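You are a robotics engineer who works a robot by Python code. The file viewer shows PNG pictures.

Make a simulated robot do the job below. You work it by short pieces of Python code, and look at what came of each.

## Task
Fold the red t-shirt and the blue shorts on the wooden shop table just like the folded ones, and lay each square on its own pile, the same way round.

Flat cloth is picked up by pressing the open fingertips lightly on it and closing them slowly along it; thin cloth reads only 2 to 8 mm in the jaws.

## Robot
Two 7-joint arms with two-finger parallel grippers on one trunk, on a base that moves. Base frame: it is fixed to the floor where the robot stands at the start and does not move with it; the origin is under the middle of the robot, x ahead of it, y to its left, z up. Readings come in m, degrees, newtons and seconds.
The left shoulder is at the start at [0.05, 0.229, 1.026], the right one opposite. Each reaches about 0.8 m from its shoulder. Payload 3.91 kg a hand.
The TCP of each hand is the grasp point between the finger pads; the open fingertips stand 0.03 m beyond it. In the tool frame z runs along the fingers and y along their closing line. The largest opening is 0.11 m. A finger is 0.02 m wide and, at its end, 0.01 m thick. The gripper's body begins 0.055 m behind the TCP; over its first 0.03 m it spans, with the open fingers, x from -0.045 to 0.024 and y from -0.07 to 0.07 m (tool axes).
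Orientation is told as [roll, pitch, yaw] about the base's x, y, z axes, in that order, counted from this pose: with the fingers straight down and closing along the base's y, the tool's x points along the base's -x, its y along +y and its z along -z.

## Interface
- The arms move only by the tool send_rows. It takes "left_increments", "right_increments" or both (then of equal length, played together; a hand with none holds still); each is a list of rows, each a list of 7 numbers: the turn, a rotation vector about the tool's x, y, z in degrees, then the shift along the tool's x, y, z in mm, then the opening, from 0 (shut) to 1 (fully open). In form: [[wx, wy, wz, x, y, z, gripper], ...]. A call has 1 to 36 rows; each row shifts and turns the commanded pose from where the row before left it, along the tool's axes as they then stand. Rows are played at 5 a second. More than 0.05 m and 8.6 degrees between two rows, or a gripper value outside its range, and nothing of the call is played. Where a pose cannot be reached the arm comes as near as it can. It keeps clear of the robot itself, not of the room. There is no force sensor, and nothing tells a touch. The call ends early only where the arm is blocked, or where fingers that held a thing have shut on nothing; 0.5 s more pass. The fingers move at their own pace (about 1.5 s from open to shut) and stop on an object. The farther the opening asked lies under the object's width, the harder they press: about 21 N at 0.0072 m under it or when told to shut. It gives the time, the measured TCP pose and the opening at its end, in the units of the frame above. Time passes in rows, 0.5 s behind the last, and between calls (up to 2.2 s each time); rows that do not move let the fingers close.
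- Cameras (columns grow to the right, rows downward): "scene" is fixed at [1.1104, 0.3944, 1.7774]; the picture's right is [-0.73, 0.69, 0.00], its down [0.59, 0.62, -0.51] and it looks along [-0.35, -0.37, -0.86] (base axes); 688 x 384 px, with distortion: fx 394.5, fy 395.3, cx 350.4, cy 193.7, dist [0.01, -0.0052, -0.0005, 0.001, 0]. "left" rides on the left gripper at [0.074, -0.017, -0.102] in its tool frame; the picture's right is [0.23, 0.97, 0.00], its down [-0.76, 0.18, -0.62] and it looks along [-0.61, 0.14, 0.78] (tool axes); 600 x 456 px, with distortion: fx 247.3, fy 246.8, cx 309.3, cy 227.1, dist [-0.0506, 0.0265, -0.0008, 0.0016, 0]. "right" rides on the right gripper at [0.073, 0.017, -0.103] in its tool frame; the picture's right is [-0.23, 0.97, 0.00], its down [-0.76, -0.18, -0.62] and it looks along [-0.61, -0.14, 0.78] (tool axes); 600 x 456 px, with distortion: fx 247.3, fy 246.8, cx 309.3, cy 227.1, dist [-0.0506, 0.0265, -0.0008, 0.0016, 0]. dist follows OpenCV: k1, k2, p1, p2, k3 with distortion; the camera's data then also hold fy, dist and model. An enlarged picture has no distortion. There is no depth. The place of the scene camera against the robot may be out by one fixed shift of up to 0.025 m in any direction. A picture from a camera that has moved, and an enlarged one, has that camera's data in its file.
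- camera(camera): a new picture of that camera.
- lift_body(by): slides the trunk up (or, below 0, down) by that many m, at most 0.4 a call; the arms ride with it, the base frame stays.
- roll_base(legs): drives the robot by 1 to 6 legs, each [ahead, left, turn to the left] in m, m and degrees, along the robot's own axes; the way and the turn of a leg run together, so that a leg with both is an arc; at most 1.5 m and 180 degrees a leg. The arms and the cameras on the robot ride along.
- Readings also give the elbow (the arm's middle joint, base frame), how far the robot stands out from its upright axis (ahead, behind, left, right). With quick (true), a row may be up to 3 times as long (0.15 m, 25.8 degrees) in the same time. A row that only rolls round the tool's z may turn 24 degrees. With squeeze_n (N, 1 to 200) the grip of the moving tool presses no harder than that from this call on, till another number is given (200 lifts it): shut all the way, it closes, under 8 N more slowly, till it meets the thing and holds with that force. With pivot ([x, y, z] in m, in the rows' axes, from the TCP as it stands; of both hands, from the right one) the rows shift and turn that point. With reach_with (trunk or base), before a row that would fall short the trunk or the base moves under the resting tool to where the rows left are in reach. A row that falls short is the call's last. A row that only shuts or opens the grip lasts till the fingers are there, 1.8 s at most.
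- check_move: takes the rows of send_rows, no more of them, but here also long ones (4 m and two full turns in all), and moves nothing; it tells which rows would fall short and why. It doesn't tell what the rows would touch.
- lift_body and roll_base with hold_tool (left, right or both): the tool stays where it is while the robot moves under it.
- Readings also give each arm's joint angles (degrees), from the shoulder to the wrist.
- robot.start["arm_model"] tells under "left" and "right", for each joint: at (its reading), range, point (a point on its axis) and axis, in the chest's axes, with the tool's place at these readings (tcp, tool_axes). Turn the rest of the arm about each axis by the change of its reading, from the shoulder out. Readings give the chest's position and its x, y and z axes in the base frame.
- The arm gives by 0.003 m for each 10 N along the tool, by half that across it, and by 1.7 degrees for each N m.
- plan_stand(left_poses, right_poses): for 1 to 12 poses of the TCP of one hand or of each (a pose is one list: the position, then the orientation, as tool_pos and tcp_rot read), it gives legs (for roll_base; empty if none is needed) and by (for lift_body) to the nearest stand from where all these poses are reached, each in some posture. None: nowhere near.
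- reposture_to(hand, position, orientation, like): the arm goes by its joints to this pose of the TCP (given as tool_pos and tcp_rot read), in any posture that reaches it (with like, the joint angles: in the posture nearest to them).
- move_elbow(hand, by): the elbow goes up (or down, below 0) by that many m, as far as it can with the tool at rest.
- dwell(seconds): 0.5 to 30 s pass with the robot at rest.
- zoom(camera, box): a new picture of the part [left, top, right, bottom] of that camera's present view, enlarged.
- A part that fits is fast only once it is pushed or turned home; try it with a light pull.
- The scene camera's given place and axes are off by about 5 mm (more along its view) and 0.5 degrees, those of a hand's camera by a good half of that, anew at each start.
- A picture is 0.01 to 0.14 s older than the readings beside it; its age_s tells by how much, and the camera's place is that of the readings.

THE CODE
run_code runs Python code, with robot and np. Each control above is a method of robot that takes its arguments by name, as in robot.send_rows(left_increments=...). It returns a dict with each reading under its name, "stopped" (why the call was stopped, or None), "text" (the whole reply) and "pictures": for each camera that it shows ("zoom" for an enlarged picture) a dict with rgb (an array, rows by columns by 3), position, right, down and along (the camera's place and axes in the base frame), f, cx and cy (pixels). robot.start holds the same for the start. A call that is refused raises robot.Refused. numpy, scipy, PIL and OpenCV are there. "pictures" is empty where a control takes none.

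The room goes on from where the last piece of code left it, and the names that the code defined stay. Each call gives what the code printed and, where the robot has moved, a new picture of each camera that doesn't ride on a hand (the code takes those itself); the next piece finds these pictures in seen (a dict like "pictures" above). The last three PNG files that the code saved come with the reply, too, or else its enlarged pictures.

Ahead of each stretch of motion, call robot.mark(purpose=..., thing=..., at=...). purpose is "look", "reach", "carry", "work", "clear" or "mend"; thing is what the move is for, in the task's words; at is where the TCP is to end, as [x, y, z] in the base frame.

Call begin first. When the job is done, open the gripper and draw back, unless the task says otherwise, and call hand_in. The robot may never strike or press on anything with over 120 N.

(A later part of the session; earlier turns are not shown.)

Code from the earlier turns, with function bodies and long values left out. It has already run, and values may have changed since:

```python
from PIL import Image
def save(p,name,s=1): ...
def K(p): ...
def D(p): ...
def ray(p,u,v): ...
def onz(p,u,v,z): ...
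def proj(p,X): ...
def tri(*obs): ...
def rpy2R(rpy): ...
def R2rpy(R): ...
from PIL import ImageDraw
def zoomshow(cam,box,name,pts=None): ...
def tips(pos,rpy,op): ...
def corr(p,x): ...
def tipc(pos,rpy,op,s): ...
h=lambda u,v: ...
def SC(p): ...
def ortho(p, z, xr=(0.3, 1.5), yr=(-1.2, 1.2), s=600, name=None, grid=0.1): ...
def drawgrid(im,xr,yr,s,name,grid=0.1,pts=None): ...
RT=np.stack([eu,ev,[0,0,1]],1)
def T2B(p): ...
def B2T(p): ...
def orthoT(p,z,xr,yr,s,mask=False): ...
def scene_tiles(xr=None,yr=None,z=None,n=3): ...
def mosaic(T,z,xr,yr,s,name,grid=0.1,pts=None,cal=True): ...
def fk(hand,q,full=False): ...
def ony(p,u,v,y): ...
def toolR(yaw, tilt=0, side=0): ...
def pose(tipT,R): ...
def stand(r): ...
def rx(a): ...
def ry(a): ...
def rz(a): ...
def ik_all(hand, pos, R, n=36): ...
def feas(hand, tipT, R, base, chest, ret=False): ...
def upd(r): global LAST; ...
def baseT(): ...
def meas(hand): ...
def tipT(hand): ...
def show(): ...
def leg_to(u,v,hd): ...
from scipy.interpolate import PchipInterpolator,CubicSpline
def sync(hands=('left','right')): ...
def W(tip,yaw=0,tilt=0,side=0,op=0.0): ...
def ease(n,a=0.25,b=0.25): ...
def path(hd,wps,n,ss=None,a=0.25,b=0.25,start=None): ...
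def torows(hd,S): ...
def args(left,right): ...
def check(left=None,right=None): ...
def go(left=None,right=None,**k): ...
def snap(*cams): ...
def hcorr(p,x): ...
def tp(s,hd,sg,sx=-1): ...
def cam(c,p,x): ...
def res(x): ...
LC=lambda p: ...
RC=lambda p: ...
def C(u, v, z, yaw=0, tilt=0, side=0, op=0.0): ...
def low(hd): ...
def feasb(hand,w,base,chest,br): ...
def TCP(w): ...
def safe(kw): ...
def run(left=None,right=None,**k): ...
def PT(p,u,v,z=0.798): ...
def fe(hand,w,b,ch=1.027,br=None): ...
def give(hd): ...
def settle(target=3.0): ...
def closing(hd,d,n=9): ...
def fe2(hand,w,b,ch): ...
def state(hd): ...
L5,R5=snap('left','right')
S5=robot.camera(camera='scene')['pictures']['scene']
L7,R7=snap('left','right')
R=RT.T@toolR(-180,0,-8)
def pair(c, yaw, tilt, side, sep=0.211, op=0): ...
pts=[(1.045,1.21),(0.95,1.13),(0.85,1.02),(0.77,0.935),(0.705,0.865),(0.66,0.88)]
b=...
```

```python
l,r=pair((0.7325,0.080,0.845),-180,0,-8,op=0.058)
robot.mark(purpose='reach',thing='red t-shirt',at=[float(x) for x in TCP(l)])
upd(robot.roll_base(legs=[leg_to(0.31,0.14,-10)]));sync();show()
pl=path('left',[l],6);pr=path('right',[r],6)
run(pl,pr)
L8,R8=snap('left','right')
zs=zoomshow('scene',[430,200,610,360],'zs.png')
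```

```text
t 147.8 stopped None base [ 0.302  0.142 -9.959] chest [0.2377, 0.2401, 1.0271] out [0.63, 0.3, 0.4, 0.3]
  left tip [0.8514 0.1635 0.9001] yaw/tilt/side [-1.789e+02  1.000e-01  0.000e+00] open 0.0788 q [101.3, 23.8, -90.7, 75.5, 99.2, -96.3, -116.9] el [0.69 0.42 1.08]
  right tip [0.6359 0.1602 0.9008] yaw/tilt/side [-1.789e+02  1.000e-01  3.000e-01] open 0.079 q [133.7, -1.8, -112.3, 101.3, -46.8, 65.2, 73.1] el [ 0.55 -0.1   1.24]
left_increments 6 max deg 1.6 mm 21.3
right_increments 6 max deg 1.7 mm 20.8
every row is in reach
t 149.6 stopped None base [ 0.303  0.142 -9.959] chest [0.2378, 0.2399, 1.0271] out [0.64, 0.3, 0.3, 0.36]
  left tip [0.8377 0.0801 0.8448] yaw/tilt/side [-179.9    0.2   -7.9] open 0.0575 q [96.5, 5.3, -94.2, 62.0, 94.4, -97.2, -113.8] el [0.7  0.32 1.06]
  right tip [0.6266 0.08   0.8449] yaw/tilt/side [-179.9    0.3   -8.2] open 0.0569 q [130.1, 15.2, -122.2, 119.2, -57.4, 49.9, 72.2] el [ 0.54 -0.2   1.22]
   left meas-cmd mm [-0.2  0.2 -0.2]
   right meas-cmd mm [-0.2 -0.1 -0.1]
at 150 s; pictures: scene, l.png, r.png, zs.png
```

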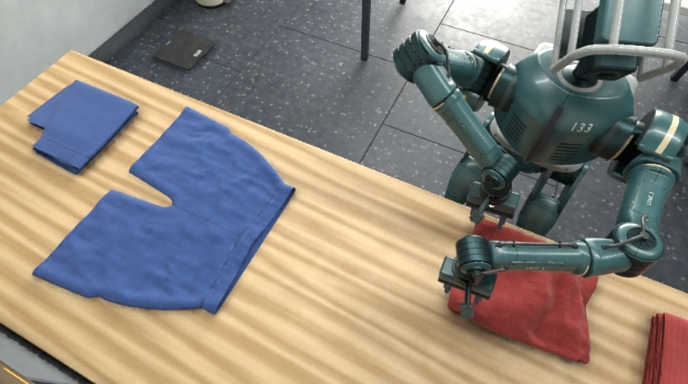

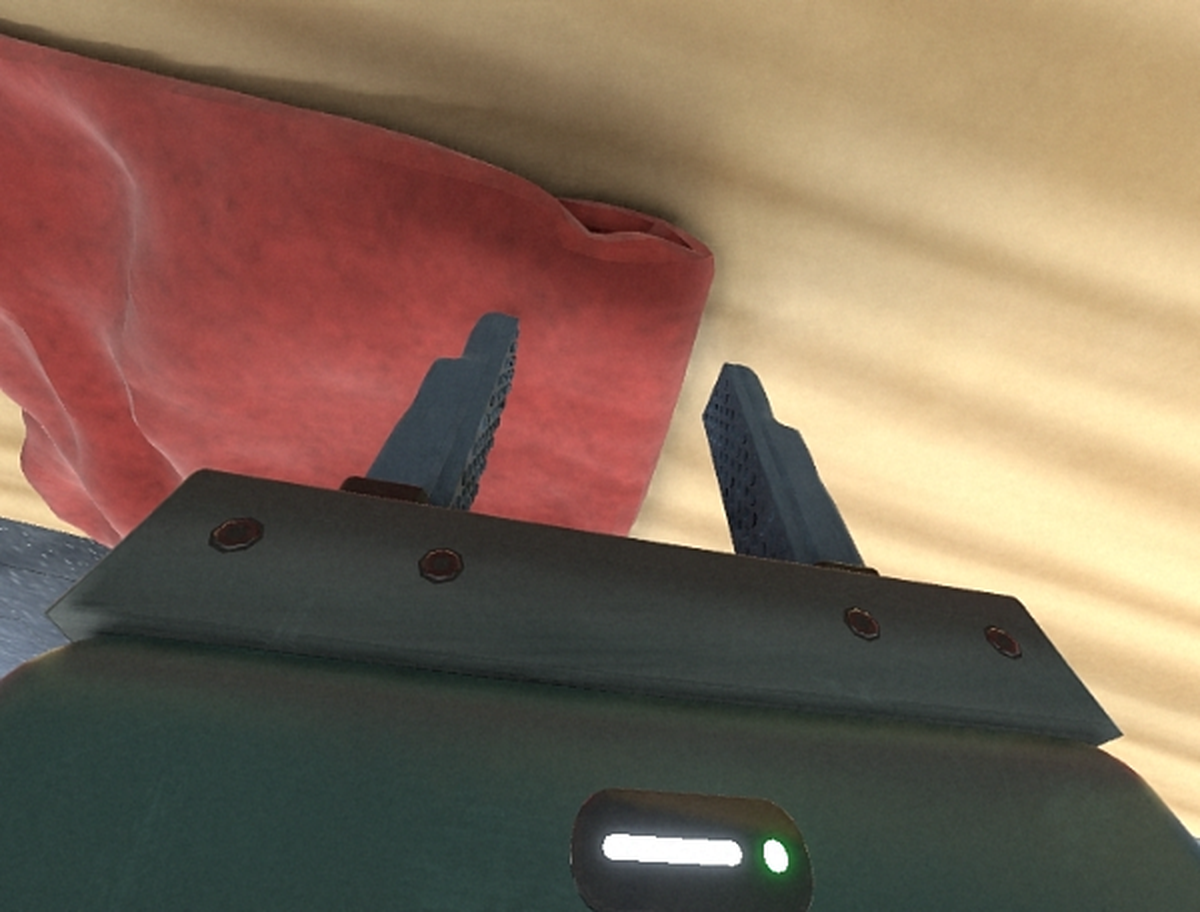

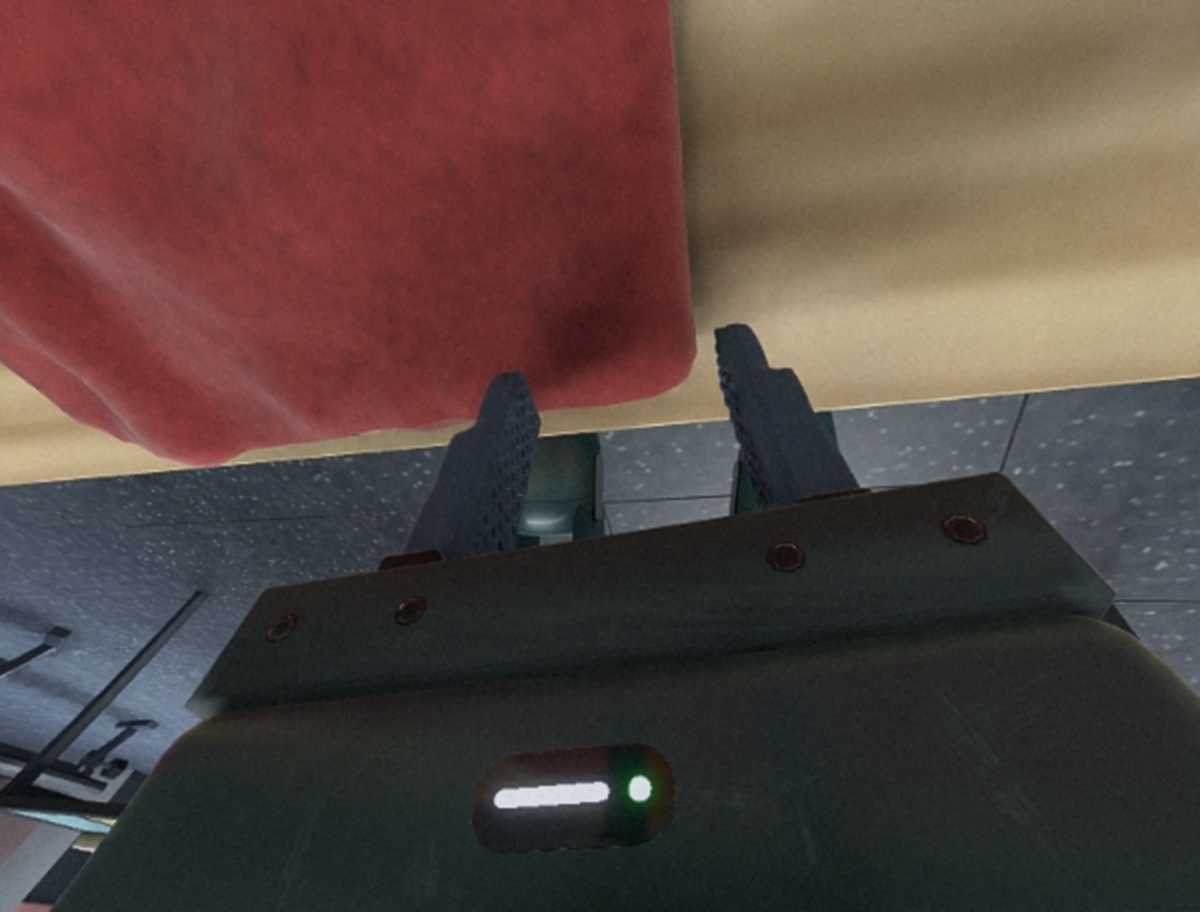

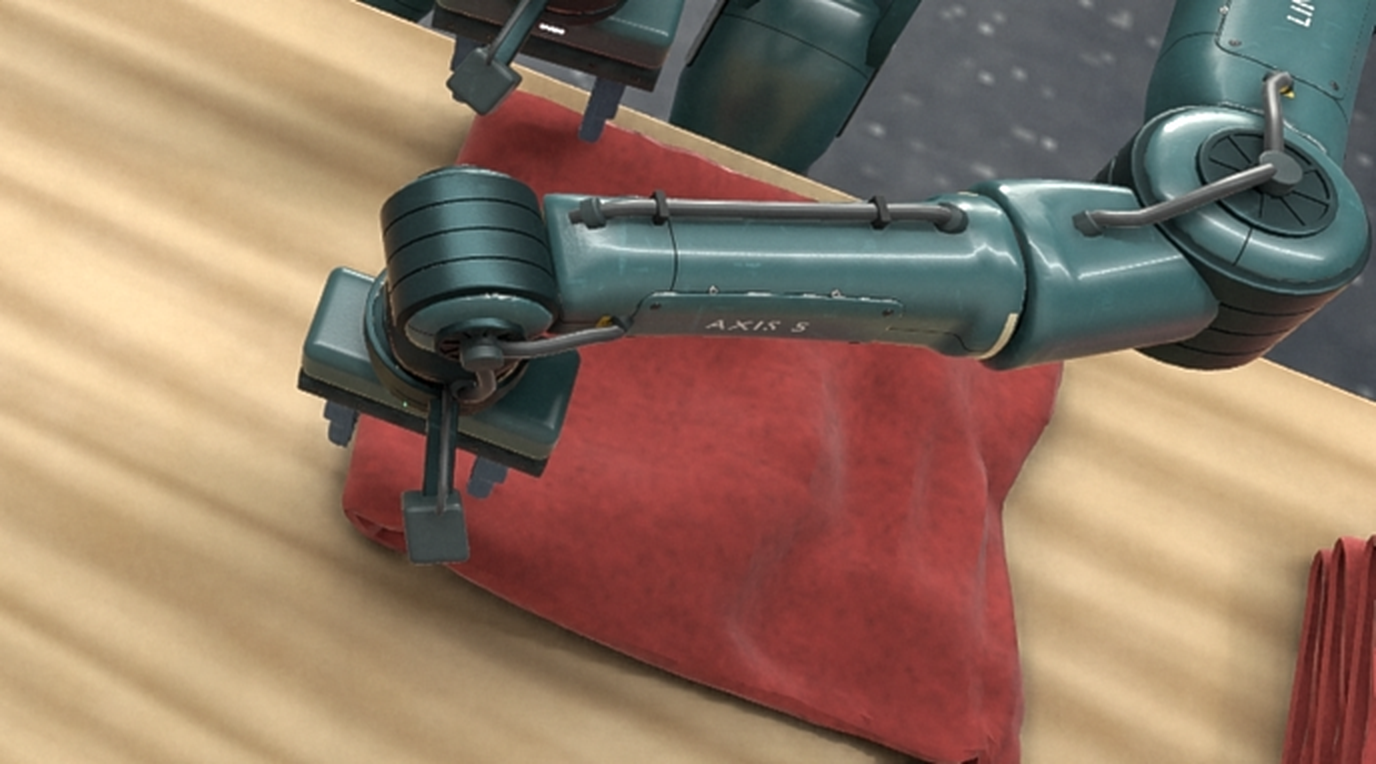

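```python
for z in(0.805,0.815):
    print(z,'L',PT(LC(L8),713,265,z),PT(LC(L8),690,355,z),PT(LC(L8),634,535,z),'edge',PT(LC(L8),600,235,z),PT(LC(L8),520,180,z))
    print(z,'R',PT(RC(R8),696,350,z),PT(RC(R8),688,240,z),PT(RC(R8),671,5,z),'edge',PT(RC(R8),640,398,z),PT(RC(R8),550,410,z))
X,e=tri((LC(L8),*h(709,252)),(LC(L7),*h(1143,233)));print(B2T(X),e)
mosaic([zs],0.808,(0.55,0.95),(0.0,0.48),2200,'o3.png',0.02)
```

```text
0.805 L [0.8619 0.0579 0.805 ] [0.829 0.055 0.805] [0.7293 0.051  0.805 ] edge [0.8613 0.0961 0.805 ] [0.871  0.1242 0.805 ]
0.805 R [0.6102 0.0586 0.805 ] [0.6503 0.056  0.805 ] [0.7086 0.0522 0.805 ] edge [0.5918 0.0838 0.805 ] [0.591  0.1237 0.805 ]
0.815 L [0.8646 0.059  0.815 ] [0.8336 0.0563 0.815 ] [0.7399 0.0526 0.815 ] edge [0.864 0.095 0.815] [0.8731 0.1215 0.815 ]
0.815 R [0.6155 0.0577 0.815 ] [0.6533 0.0553 0.815 ] [0.7081 0.0517 0.815 ] edge [0.5982 0.0814 0.815 ] [0.5974 0.1189 0.815 ]
[0.86699149 0.06163139 0.82007951] [0.002142960656569141, 0.002142960656569105]
at 150 s; pictures: o3.png
```

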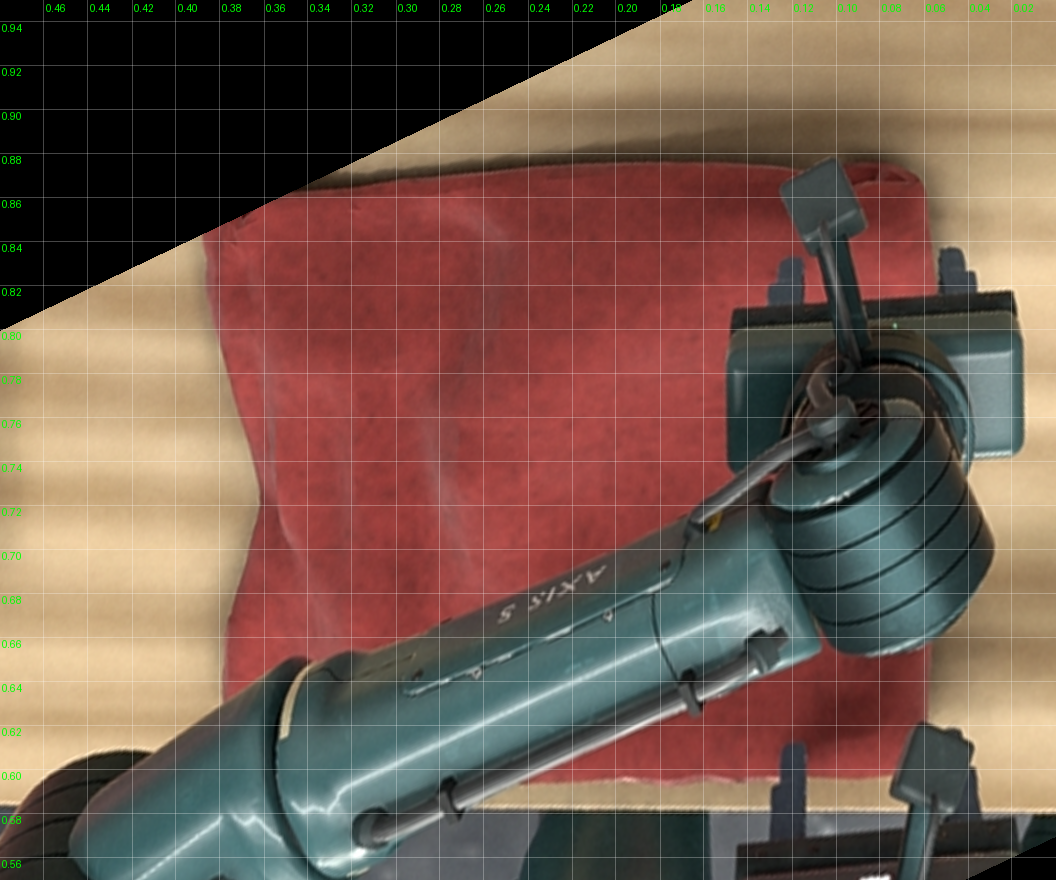

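```python
l=W([0.838,0.0805,0.7975],-180,0,-5,0.058);r=W([0.628,0.081,0.8015],-180,0,-5,0.058)
robot.mark(purpose='reach',thing='red t-shirt',at=[float(x) for x in TCP(l)])
run(path('left',[l],5,b=0.6),path('right',[r],5,b=0.6));print(give('left'),give('right'))
L9,R9=snap('left','right')
```

```text
left_increments 5 max deg 0.9 mm 13.6
right_increments 5 max deg 0.9 mm 12.5
every row is in reach
t 151.1 stopped None base [ 0.303  0.142 -9.959] chest [0.2372, 0.2396, 1.0271] out [0.64, 0.3, 0.32, 0.33]
  left tip [0.8378 0.0804 0.7998] yaw/tilt/side [-180.    -0.2   -5.4] open 0.0577 q [92.8, 7.4, -96.5, 65.1, 92.9, -90.5, -112.7] el [0.7  0.33 1.04]
  right tip [0.6271 0.081  0.8035] yaw/tilt/side [-1.799e+02 -1.000e-01 -5.300e+00] open 0.0572 q [127.3, 9.5, -126.4, 118.5, -62.7, 45.8, 76.5] el [ 0.56 -0.17  1.2 ]
   left meas-cmd mm [-0.3 -0.3  2.3]
   right meas-cmd mm [-0.9 -0.2  2. ]
2.3141590572476334 2.0141590572476664
at 151 s; pictures: scene, l.png, r.png
```

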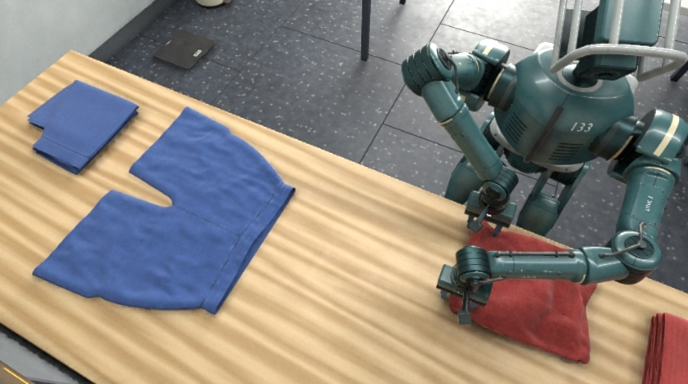

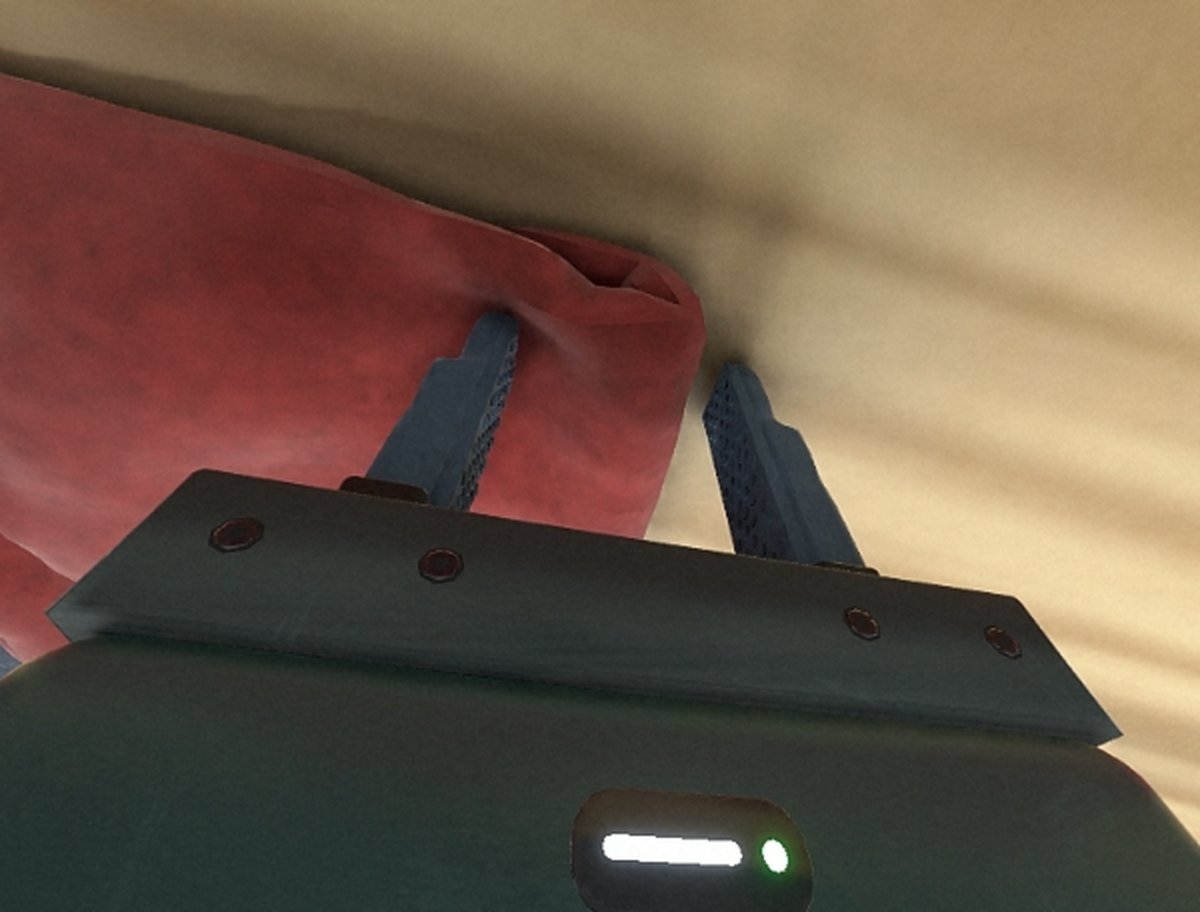

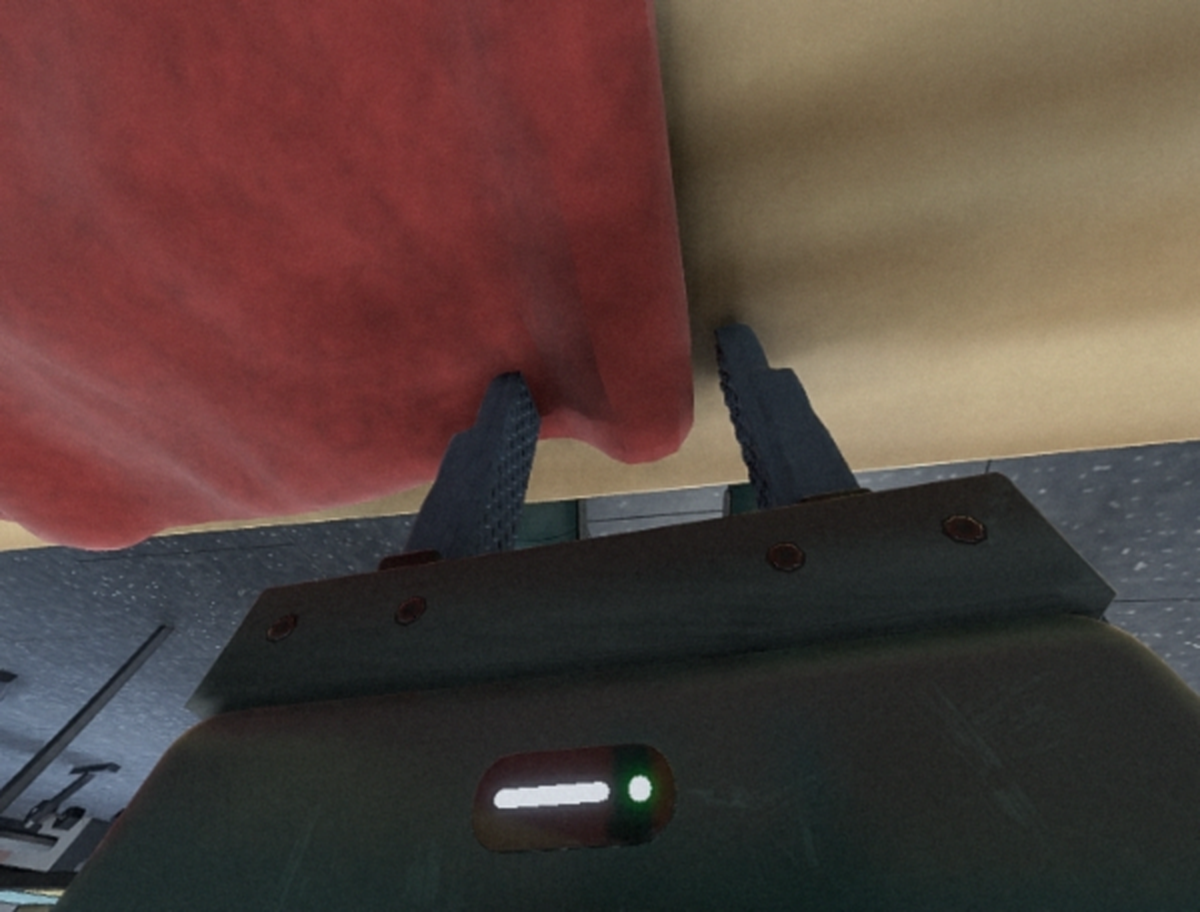

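```python
robot.mark(purpose='reach',thing='red t-shirt',at=[float(x) for x in TCP(W([0.838,0.058,0.7985],-180,0,-5))])
run(closing('left',np.array([0,-0.0235,0.001]),9),closing('right',np.array([0,-0.0235,0.001]),9));print(give('left'),give('right'))
L9,R9=snap('left','right')
```

```text
left_increments 10 max deg 0.0 mm 2.6
right_increments 10 max deg 0.0 mm 2.6
every row is in reach
t 153.6 stopped None base [ 0.303  0.142 -9.959] chest [0.2366, 0.2401, 1.0269] out [0.64, 0.3, 0.3, 0.35]
  left tip [0.8373 0.0581 0.8016] yaw/tilt/side [-1.799e+02 -1.000e-01 -5.000e+00] open 0.0086 q [92.3, 3.1, -95.7, 59.9, 92.7, -90.9, -113.5] el [0.7  0.3  1.04]
  right tip [0.6285 0.0595 0.8054] yaw/tilt/side [-1.8e+02 -1.0e-01 -5.5e+00] open 0.0096 q [127.9, 13.6, -128.1, 120.4, -63.5, 46.1, 74.2] el [ 0.55 -0.19  1.2 ]
   left meas-cmd mm [-0.7  1.1  3.1]
   right meas-cmd mm [0.4 1.7 2.9]
3.1141590572476563 2.9141590572476783
at 154 s; pictures: scene, l.png, r.png
```

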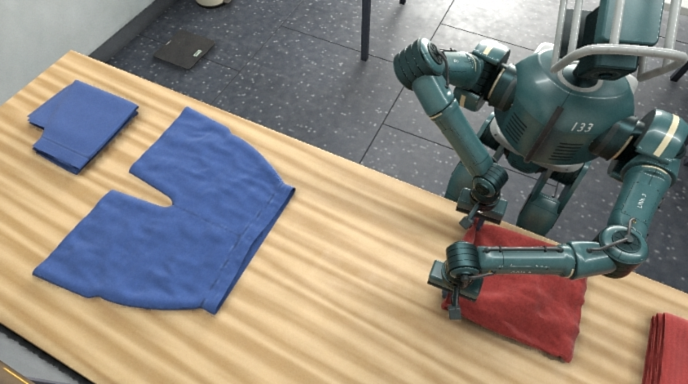

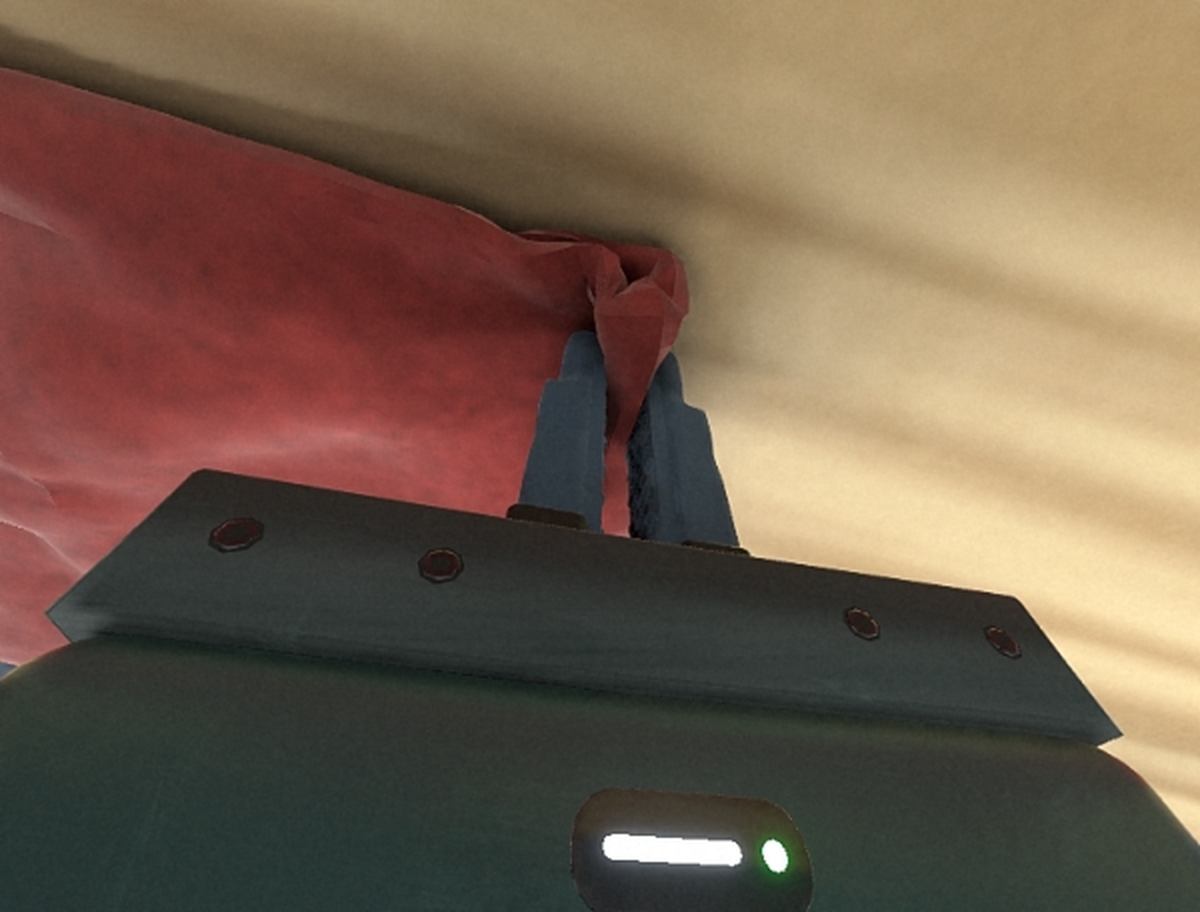

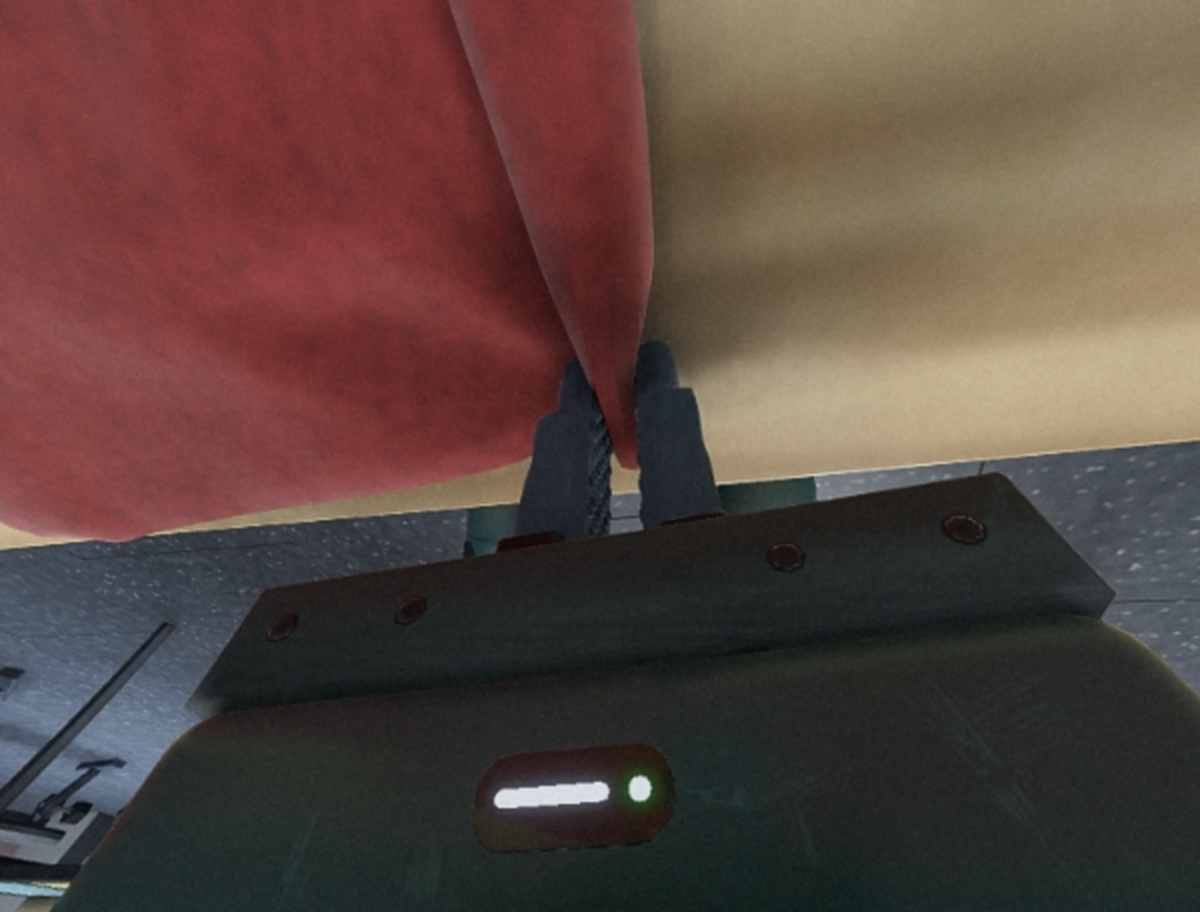

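```python
robot.mark(purpose='carry',thing='red t-shirt',at=[float(x) for x in TCP(W([0.838,0.058,0.975],-180,0,-5))])
upd(robot.lift_body(by=0.173));sync();show()
L9,R9=snap('left','right')
zs=zoomshow('scene',[400,170,620,360],'zs.png')
```

```text
t 157.0 stopped None base [ 0.303  0.142 -9.959] chest [0.238, 0.2398, 1.2009] out [0.64, 0.3, 0.3, 0.35]
  left tip [0.8375 0.0565 0.9707] yaw/tilt/side [-1.799e+02  1.000e-01 -4.900e+00] open 0.0086 q [92.6, 3.0, -97.0, 59.9, 93.8, -89.9, -113.5] el [0.7  0.3  1.21]
  right tip [0.6281 0.0574 0.9742] yaw/tilt/side [ 1.799e+02 -1.000e-01 -5.000e+00] open 0.0091 q [128.2, 12.6, -129.1, 120.6, -63.6, 45.1, 74.6] el [ 0.55 -0.18  1.38]
at 158 s; pictures: scene, l.png, r.png, zs.png
```

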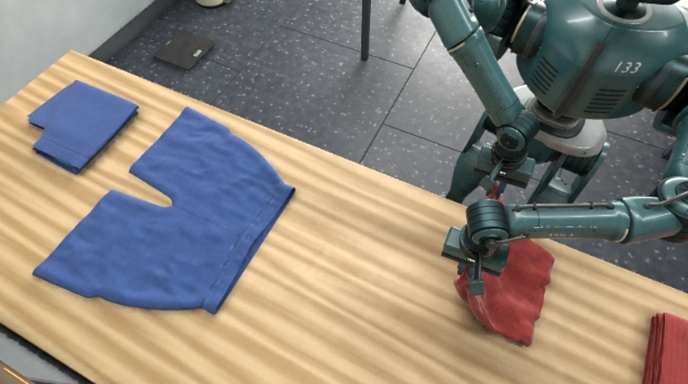

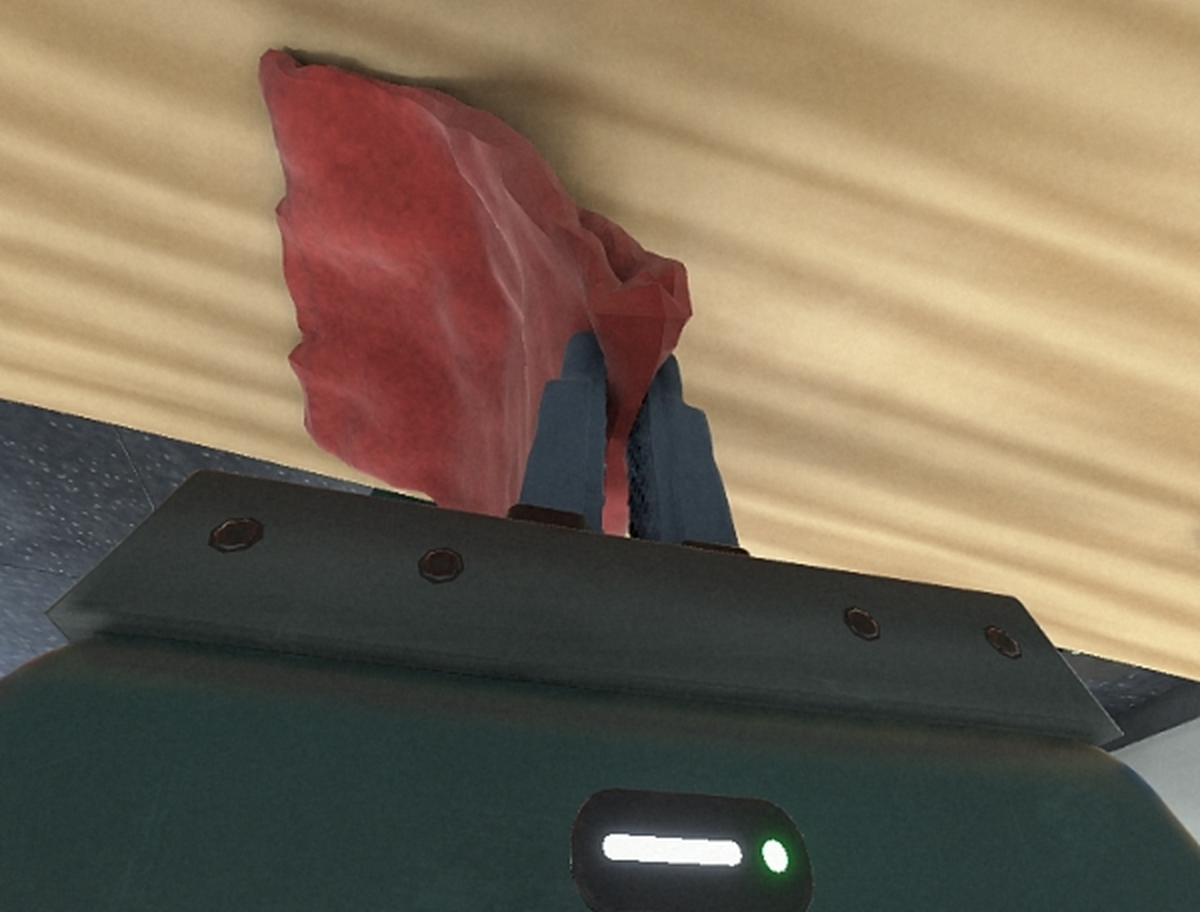

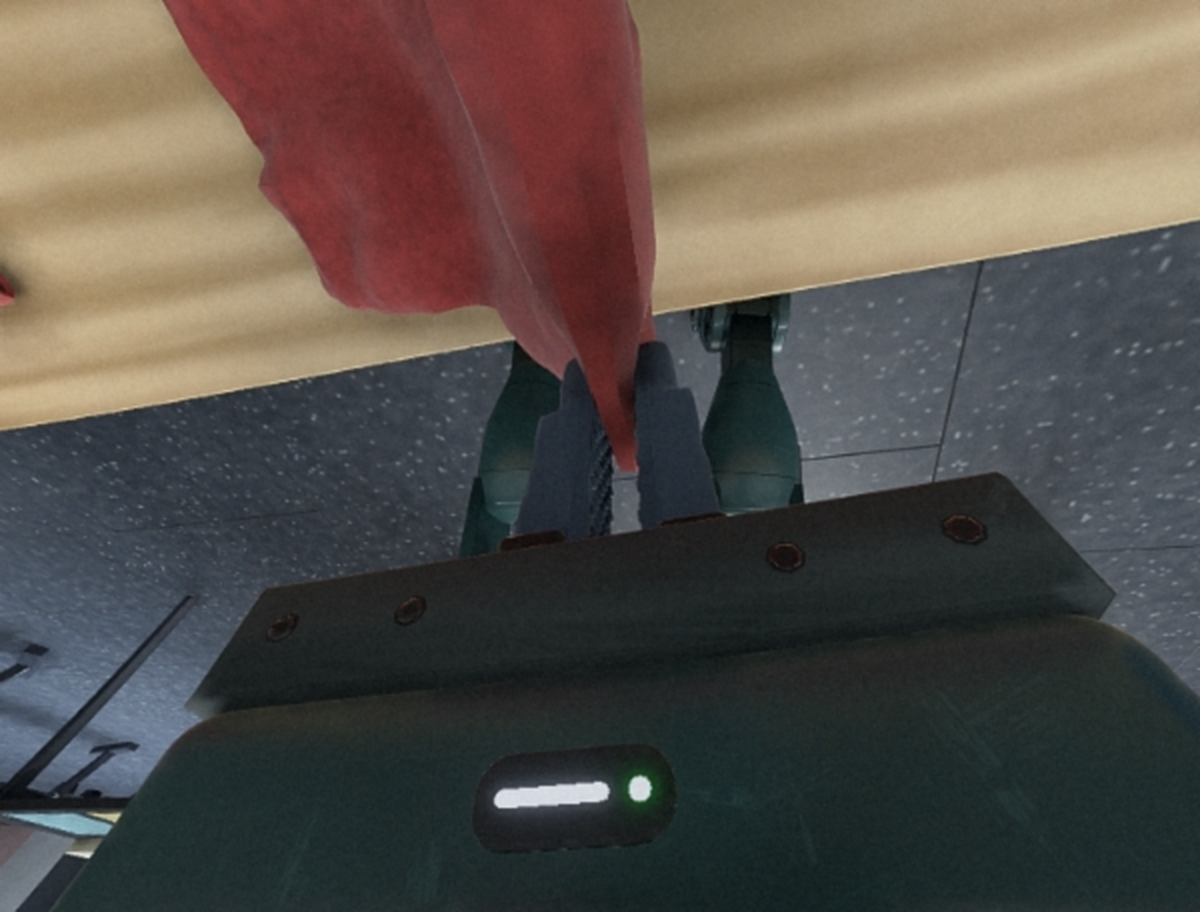

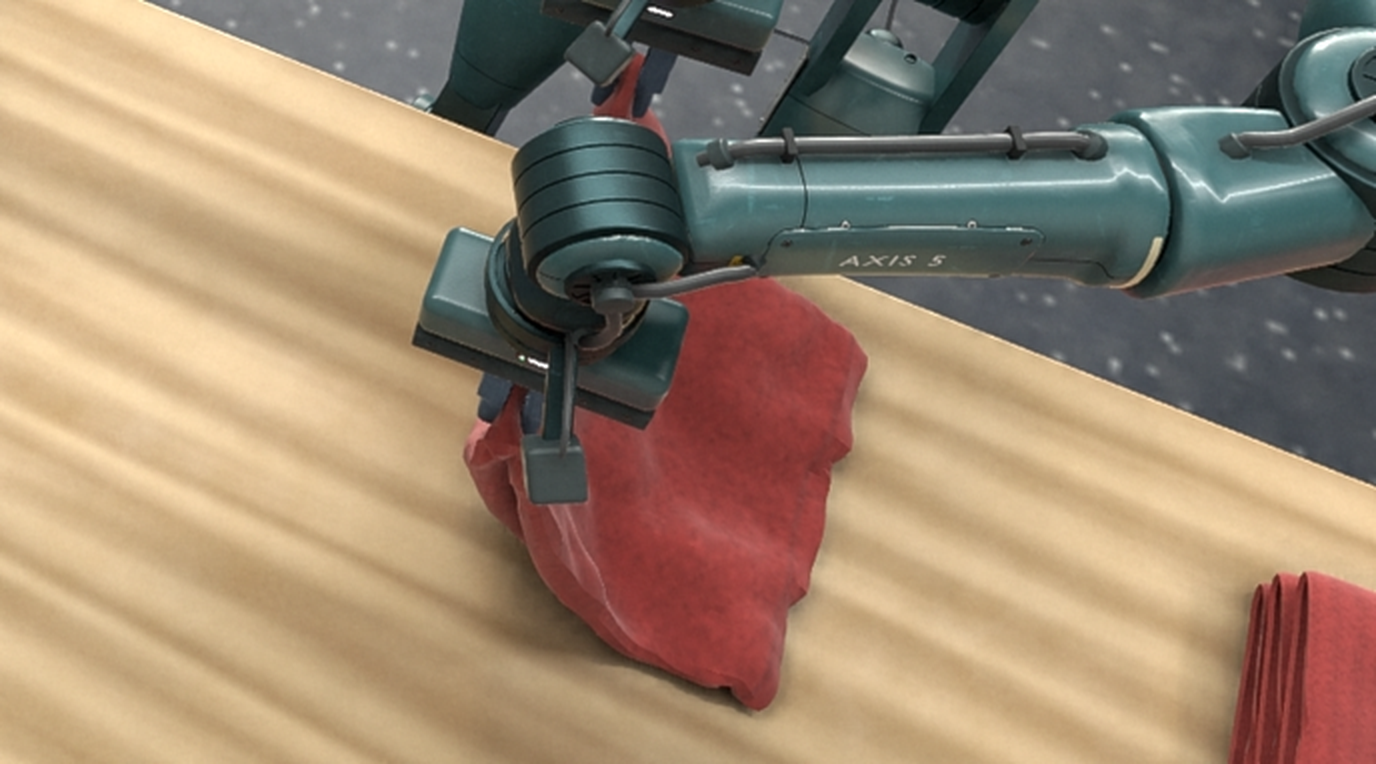

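```python
def pstate():
    l,r=state('left'),state('right');return np.r_[(l[:3]+r[:3])/2,(l[3:6]+r[3:6])/2,np.linalg.norm((l-r)[:2]),l[6]]
def ppath(wps,n,ss=None,a=0.25,b=0.25,off=-180):
    # wps: u,v,z,yaw,tilt,side,sep,op ; left hand lies along yaw-off
    s0=pstate();w=np.array([s0]+[np.array(x,float) for x in wps]);ss=np.linspace(0,1,len(w)) if ss is None else np.r_[0,ss]
    P=PchipInterpolator(ss,w)(ease(n,a,b))
    def two(x):
        d=rz(np.radians(x[3]-off))@np.array([1,0,0])*x[6]/2
        return np.r_[x[:3]+d,x[3:6],x[7]],np.r_[x[:3]-d,x[3:6],x[7]]
    l0,r0=two(s0);el,er=state('left')-l0,state('right')-r0
    k=np.ones(7);out=[[],[]]
    for i,x in enumerate(P):
        l,r=two(x);f=np.full(7,1-(i+1)/n);f[2]=1
        out[0].append(l+el*f);out[1].append(r+er*f)
    return np.array(out[0]),np.array(out[1])
print(pstate())
wps=[(0.742,0.068,1.09,-179,0,0,0.212,0),(0.785,0.088,1.175,-155,0,9,0.213,0),(0.855,0.09,1.21,-124,0,20,0.213,0),(0.922,0.082,1.22,-100,0,30,0.213,0)]
pl,pr=ppath(wps,28,ss=[0.27,0.53,0.78,1],a=0.15,b=0.3)
b=baseT();print([ (fe('left',x,b,1.2),fe('right',y,b,1.2)) for x,y in zip(pl[::3],pr[::3])])
_=check(pl,pr)
```

```text
[ 7.32831579e-01  5.69651949e-02  9.72461946e-01 -1.79959050e+02
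 -6.36296571e-15 -4.95000000e+00  2.09426773e-01  0.00000000e+00]
[(25, 24), (26, 26), (27, 30), (28, 34), (27, 30), (31, 27), (32, 29), (36, 30), (37, 34), (37, 35)]
left_increments 28 max deg 5.9 mm 21.0
right_increments 28 max deg 5.9 mm 20.8
every row is in reach
at 158 s; pictures: scene
```

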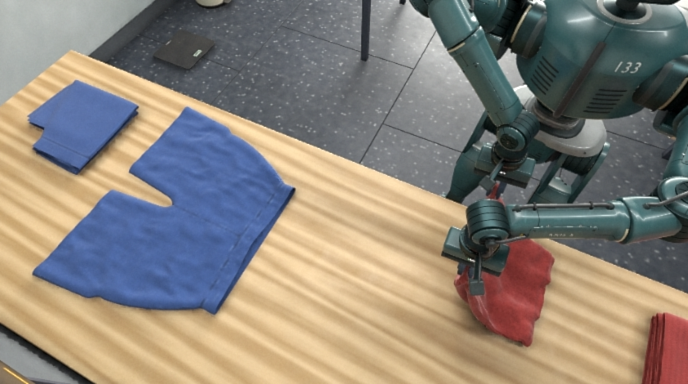

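```python
robot.mark(purpose='carry',thing='red t-shirt',at=[float(x) for x in TCP(pl[-1])])
run(pl,pr)
L10,R10=snap('left','right')
zs=zoomshow('scene',[390,200,688,384],'zs.png')
```

```text
left_increments 28 max deg 5.9 mm 21.0
right_increments 28 max deg 5.9 mm 20.8
every row is in reach
t 163.7 stopped None base [ 0.303  0.142 -9.959] chest [0.2379, 0.2399, 1.1998] out [0.63, 0.3, 0.42, 0.35]
  left tip [0.941  0.1862 1.2182] yaw/tilt/side [-1.001e+02 -1.000e-01  3.000e+01] open 0.0078 q [114.9, 27.7, -90.6, 74.5, 86.4, -85.9, -43.4] el [0.67 0.44 1.32]
  right tip [ 0.904  -0.0229  1.2217] yaw/tilt/side [-100.    -0.3   30. ] open 0.0083 q [125.7, 12.8, -109.0, 66.9, -77.5, 75.9, -38.2] el [ 0.56 -0.18  1.37]
   left meas-cmd mm [ 0.5 -0.7 -0. ]
   right meas-cmd mm [ 0.5 -0.1 -0. ]
at 164 s; pictures: scene, l.png, r.png, zs.png
```

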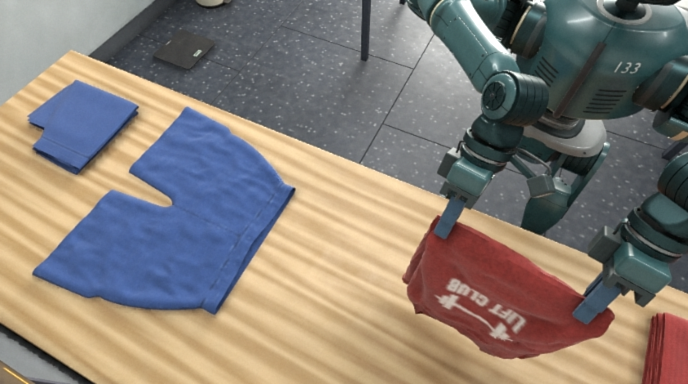

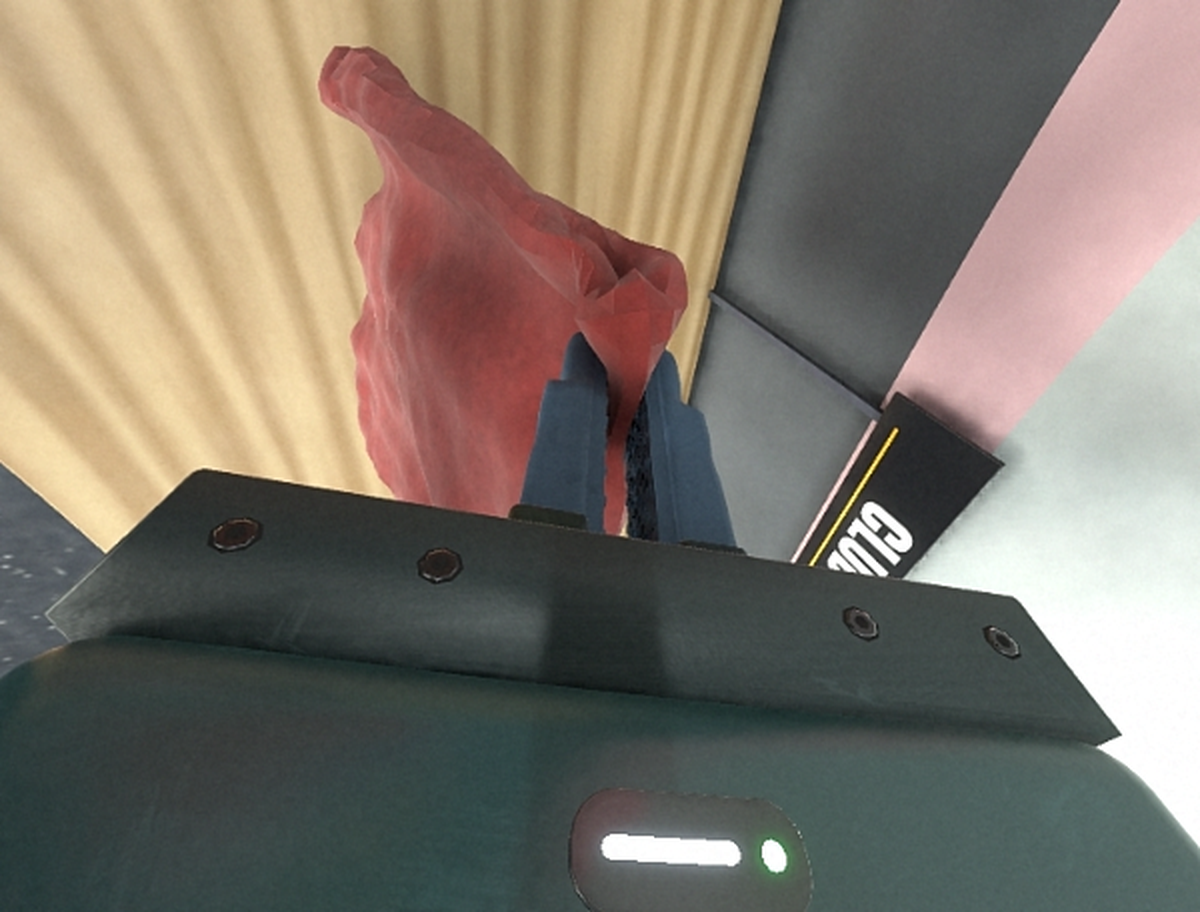

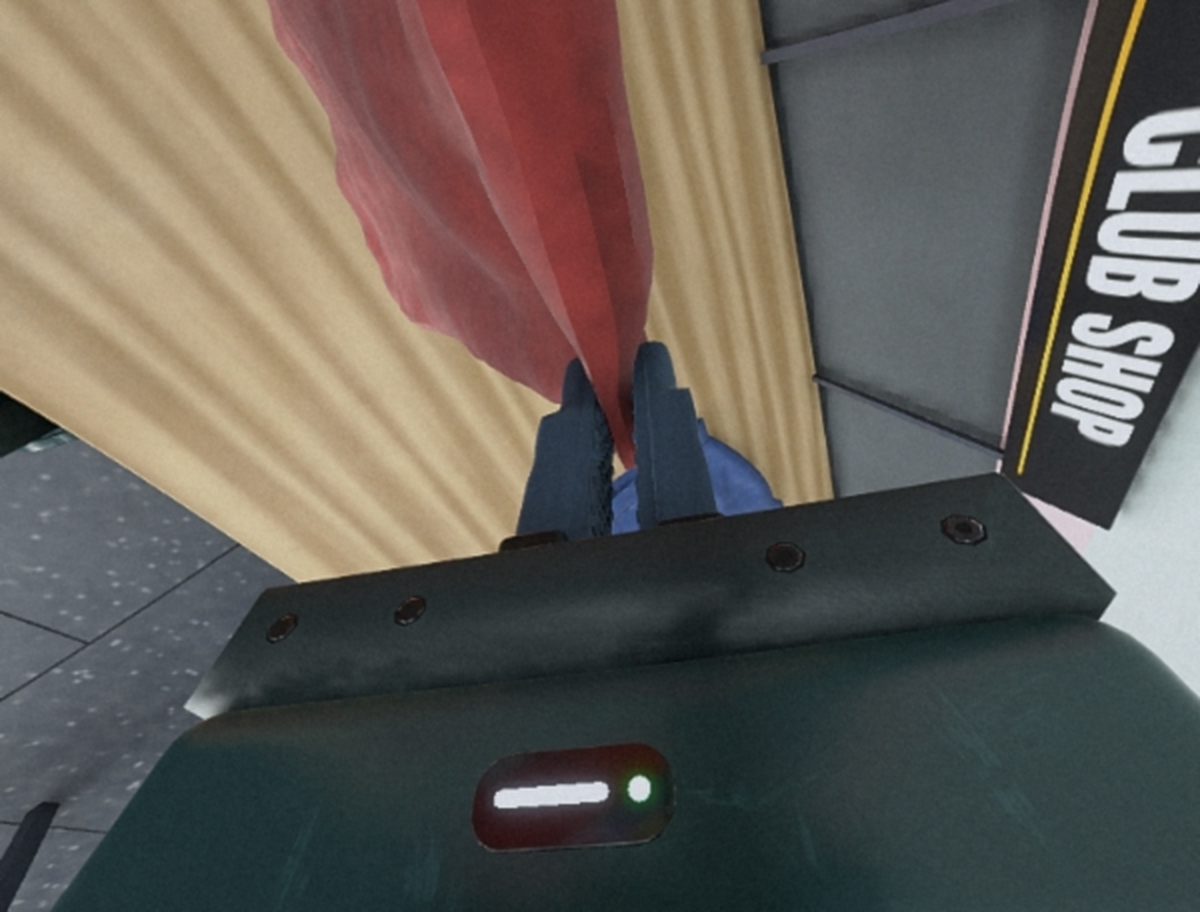

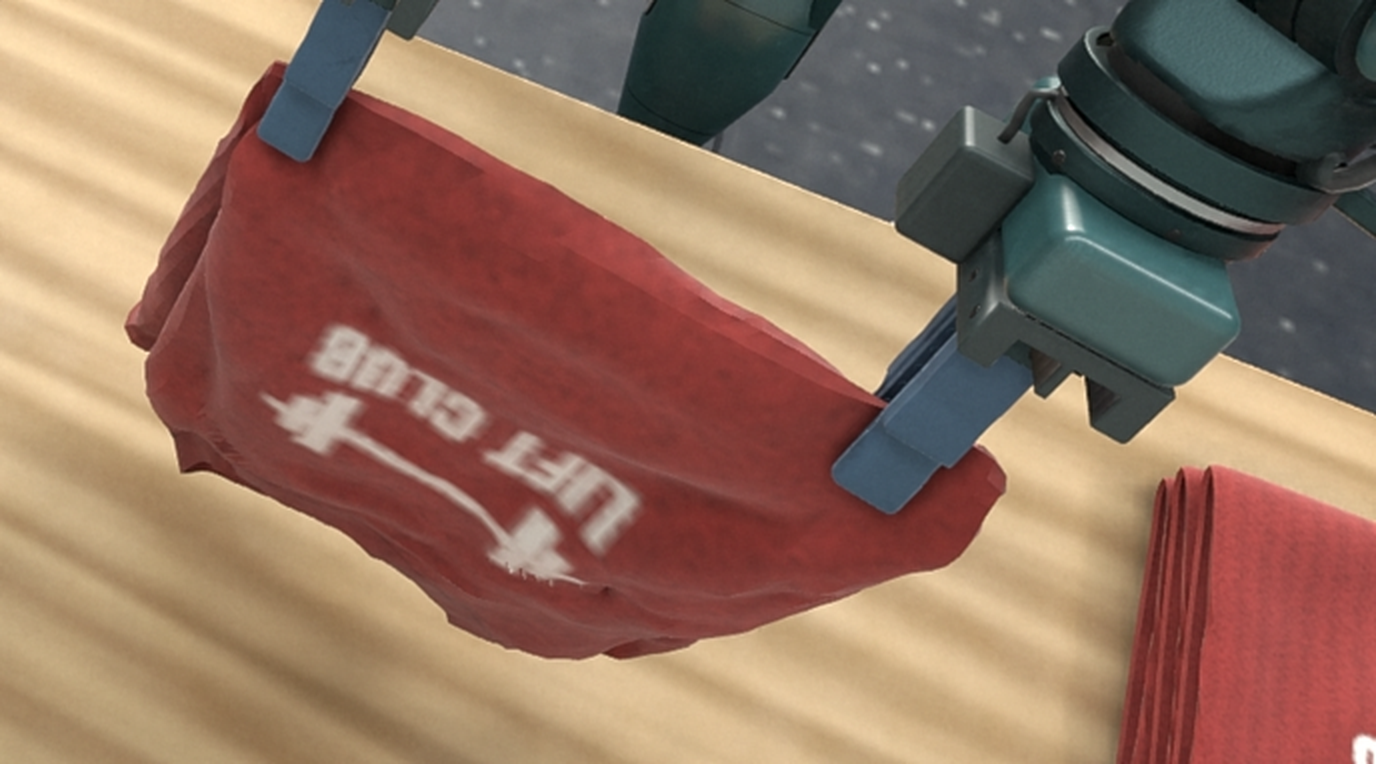

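```python
def vplane(p,c,yaw,off,name,s=2000,wr=(-0.2,0.2),zr=(0.82,1.28)):
    # picture on the vertical plane through c, along the hands' line, moved by off along its normal
    d=rz(np.radians(yaw+180))@np.array([1,0,0]);n=np.array([d[1],-d[0],0])
    w=np.arange(wr[1],wr[0],-1/s);z=np.arange(zr[1],zr[0],-1/s);Wg,Zg=np.meshgrid(w,z)
    P=np.array([c[0],c[1],0])+n*off+Wg[...,None]*d+Zg[...,None]*np.array([0,0,1.])
    PB=P.reshape(-1,3)@RT.T+T2B([0,0,0])
    uv=proj(p,PB).reshape(*Wg.shape,2).astype(np.float32)
    import cv2
    im=Image.fromarray(cv2.remap(p['rgb'].astype(np.uint8),uv[...,0],uv[...,1],cv2.INTER_CUBIC));dr=ImageDraw.Draw(im)
    for x in np.arange(-0.2,0.21,0.04):
        X=(wr[1]-x)*s;dr.line([X,0,X,im.size[1]],fill=(255,255,255));dr.text((X+2,2),'%.2f'%x,fill=(0,255,0))
    for y in np.arange(0.8,1.3,0.04):
        Y=(zr[1]-y)*s;dr.line([0,Y,im.size[0],Y],fill=(255,255,255));dr.text((2,Y+2),'%.2f'%y,fill=(0,255,0))
    im.save(name)
c=pstate();vplane(SC(zs),c,c[3],0.02,'o1.png');vplane(LC(L10),c,c[3],0.0,'o2.png')
z1=zoomshow('left',[130,0,370,260],'z1.png')
```

```text
at 164 s; pictures: o1.png, o2.png, z1.png
```

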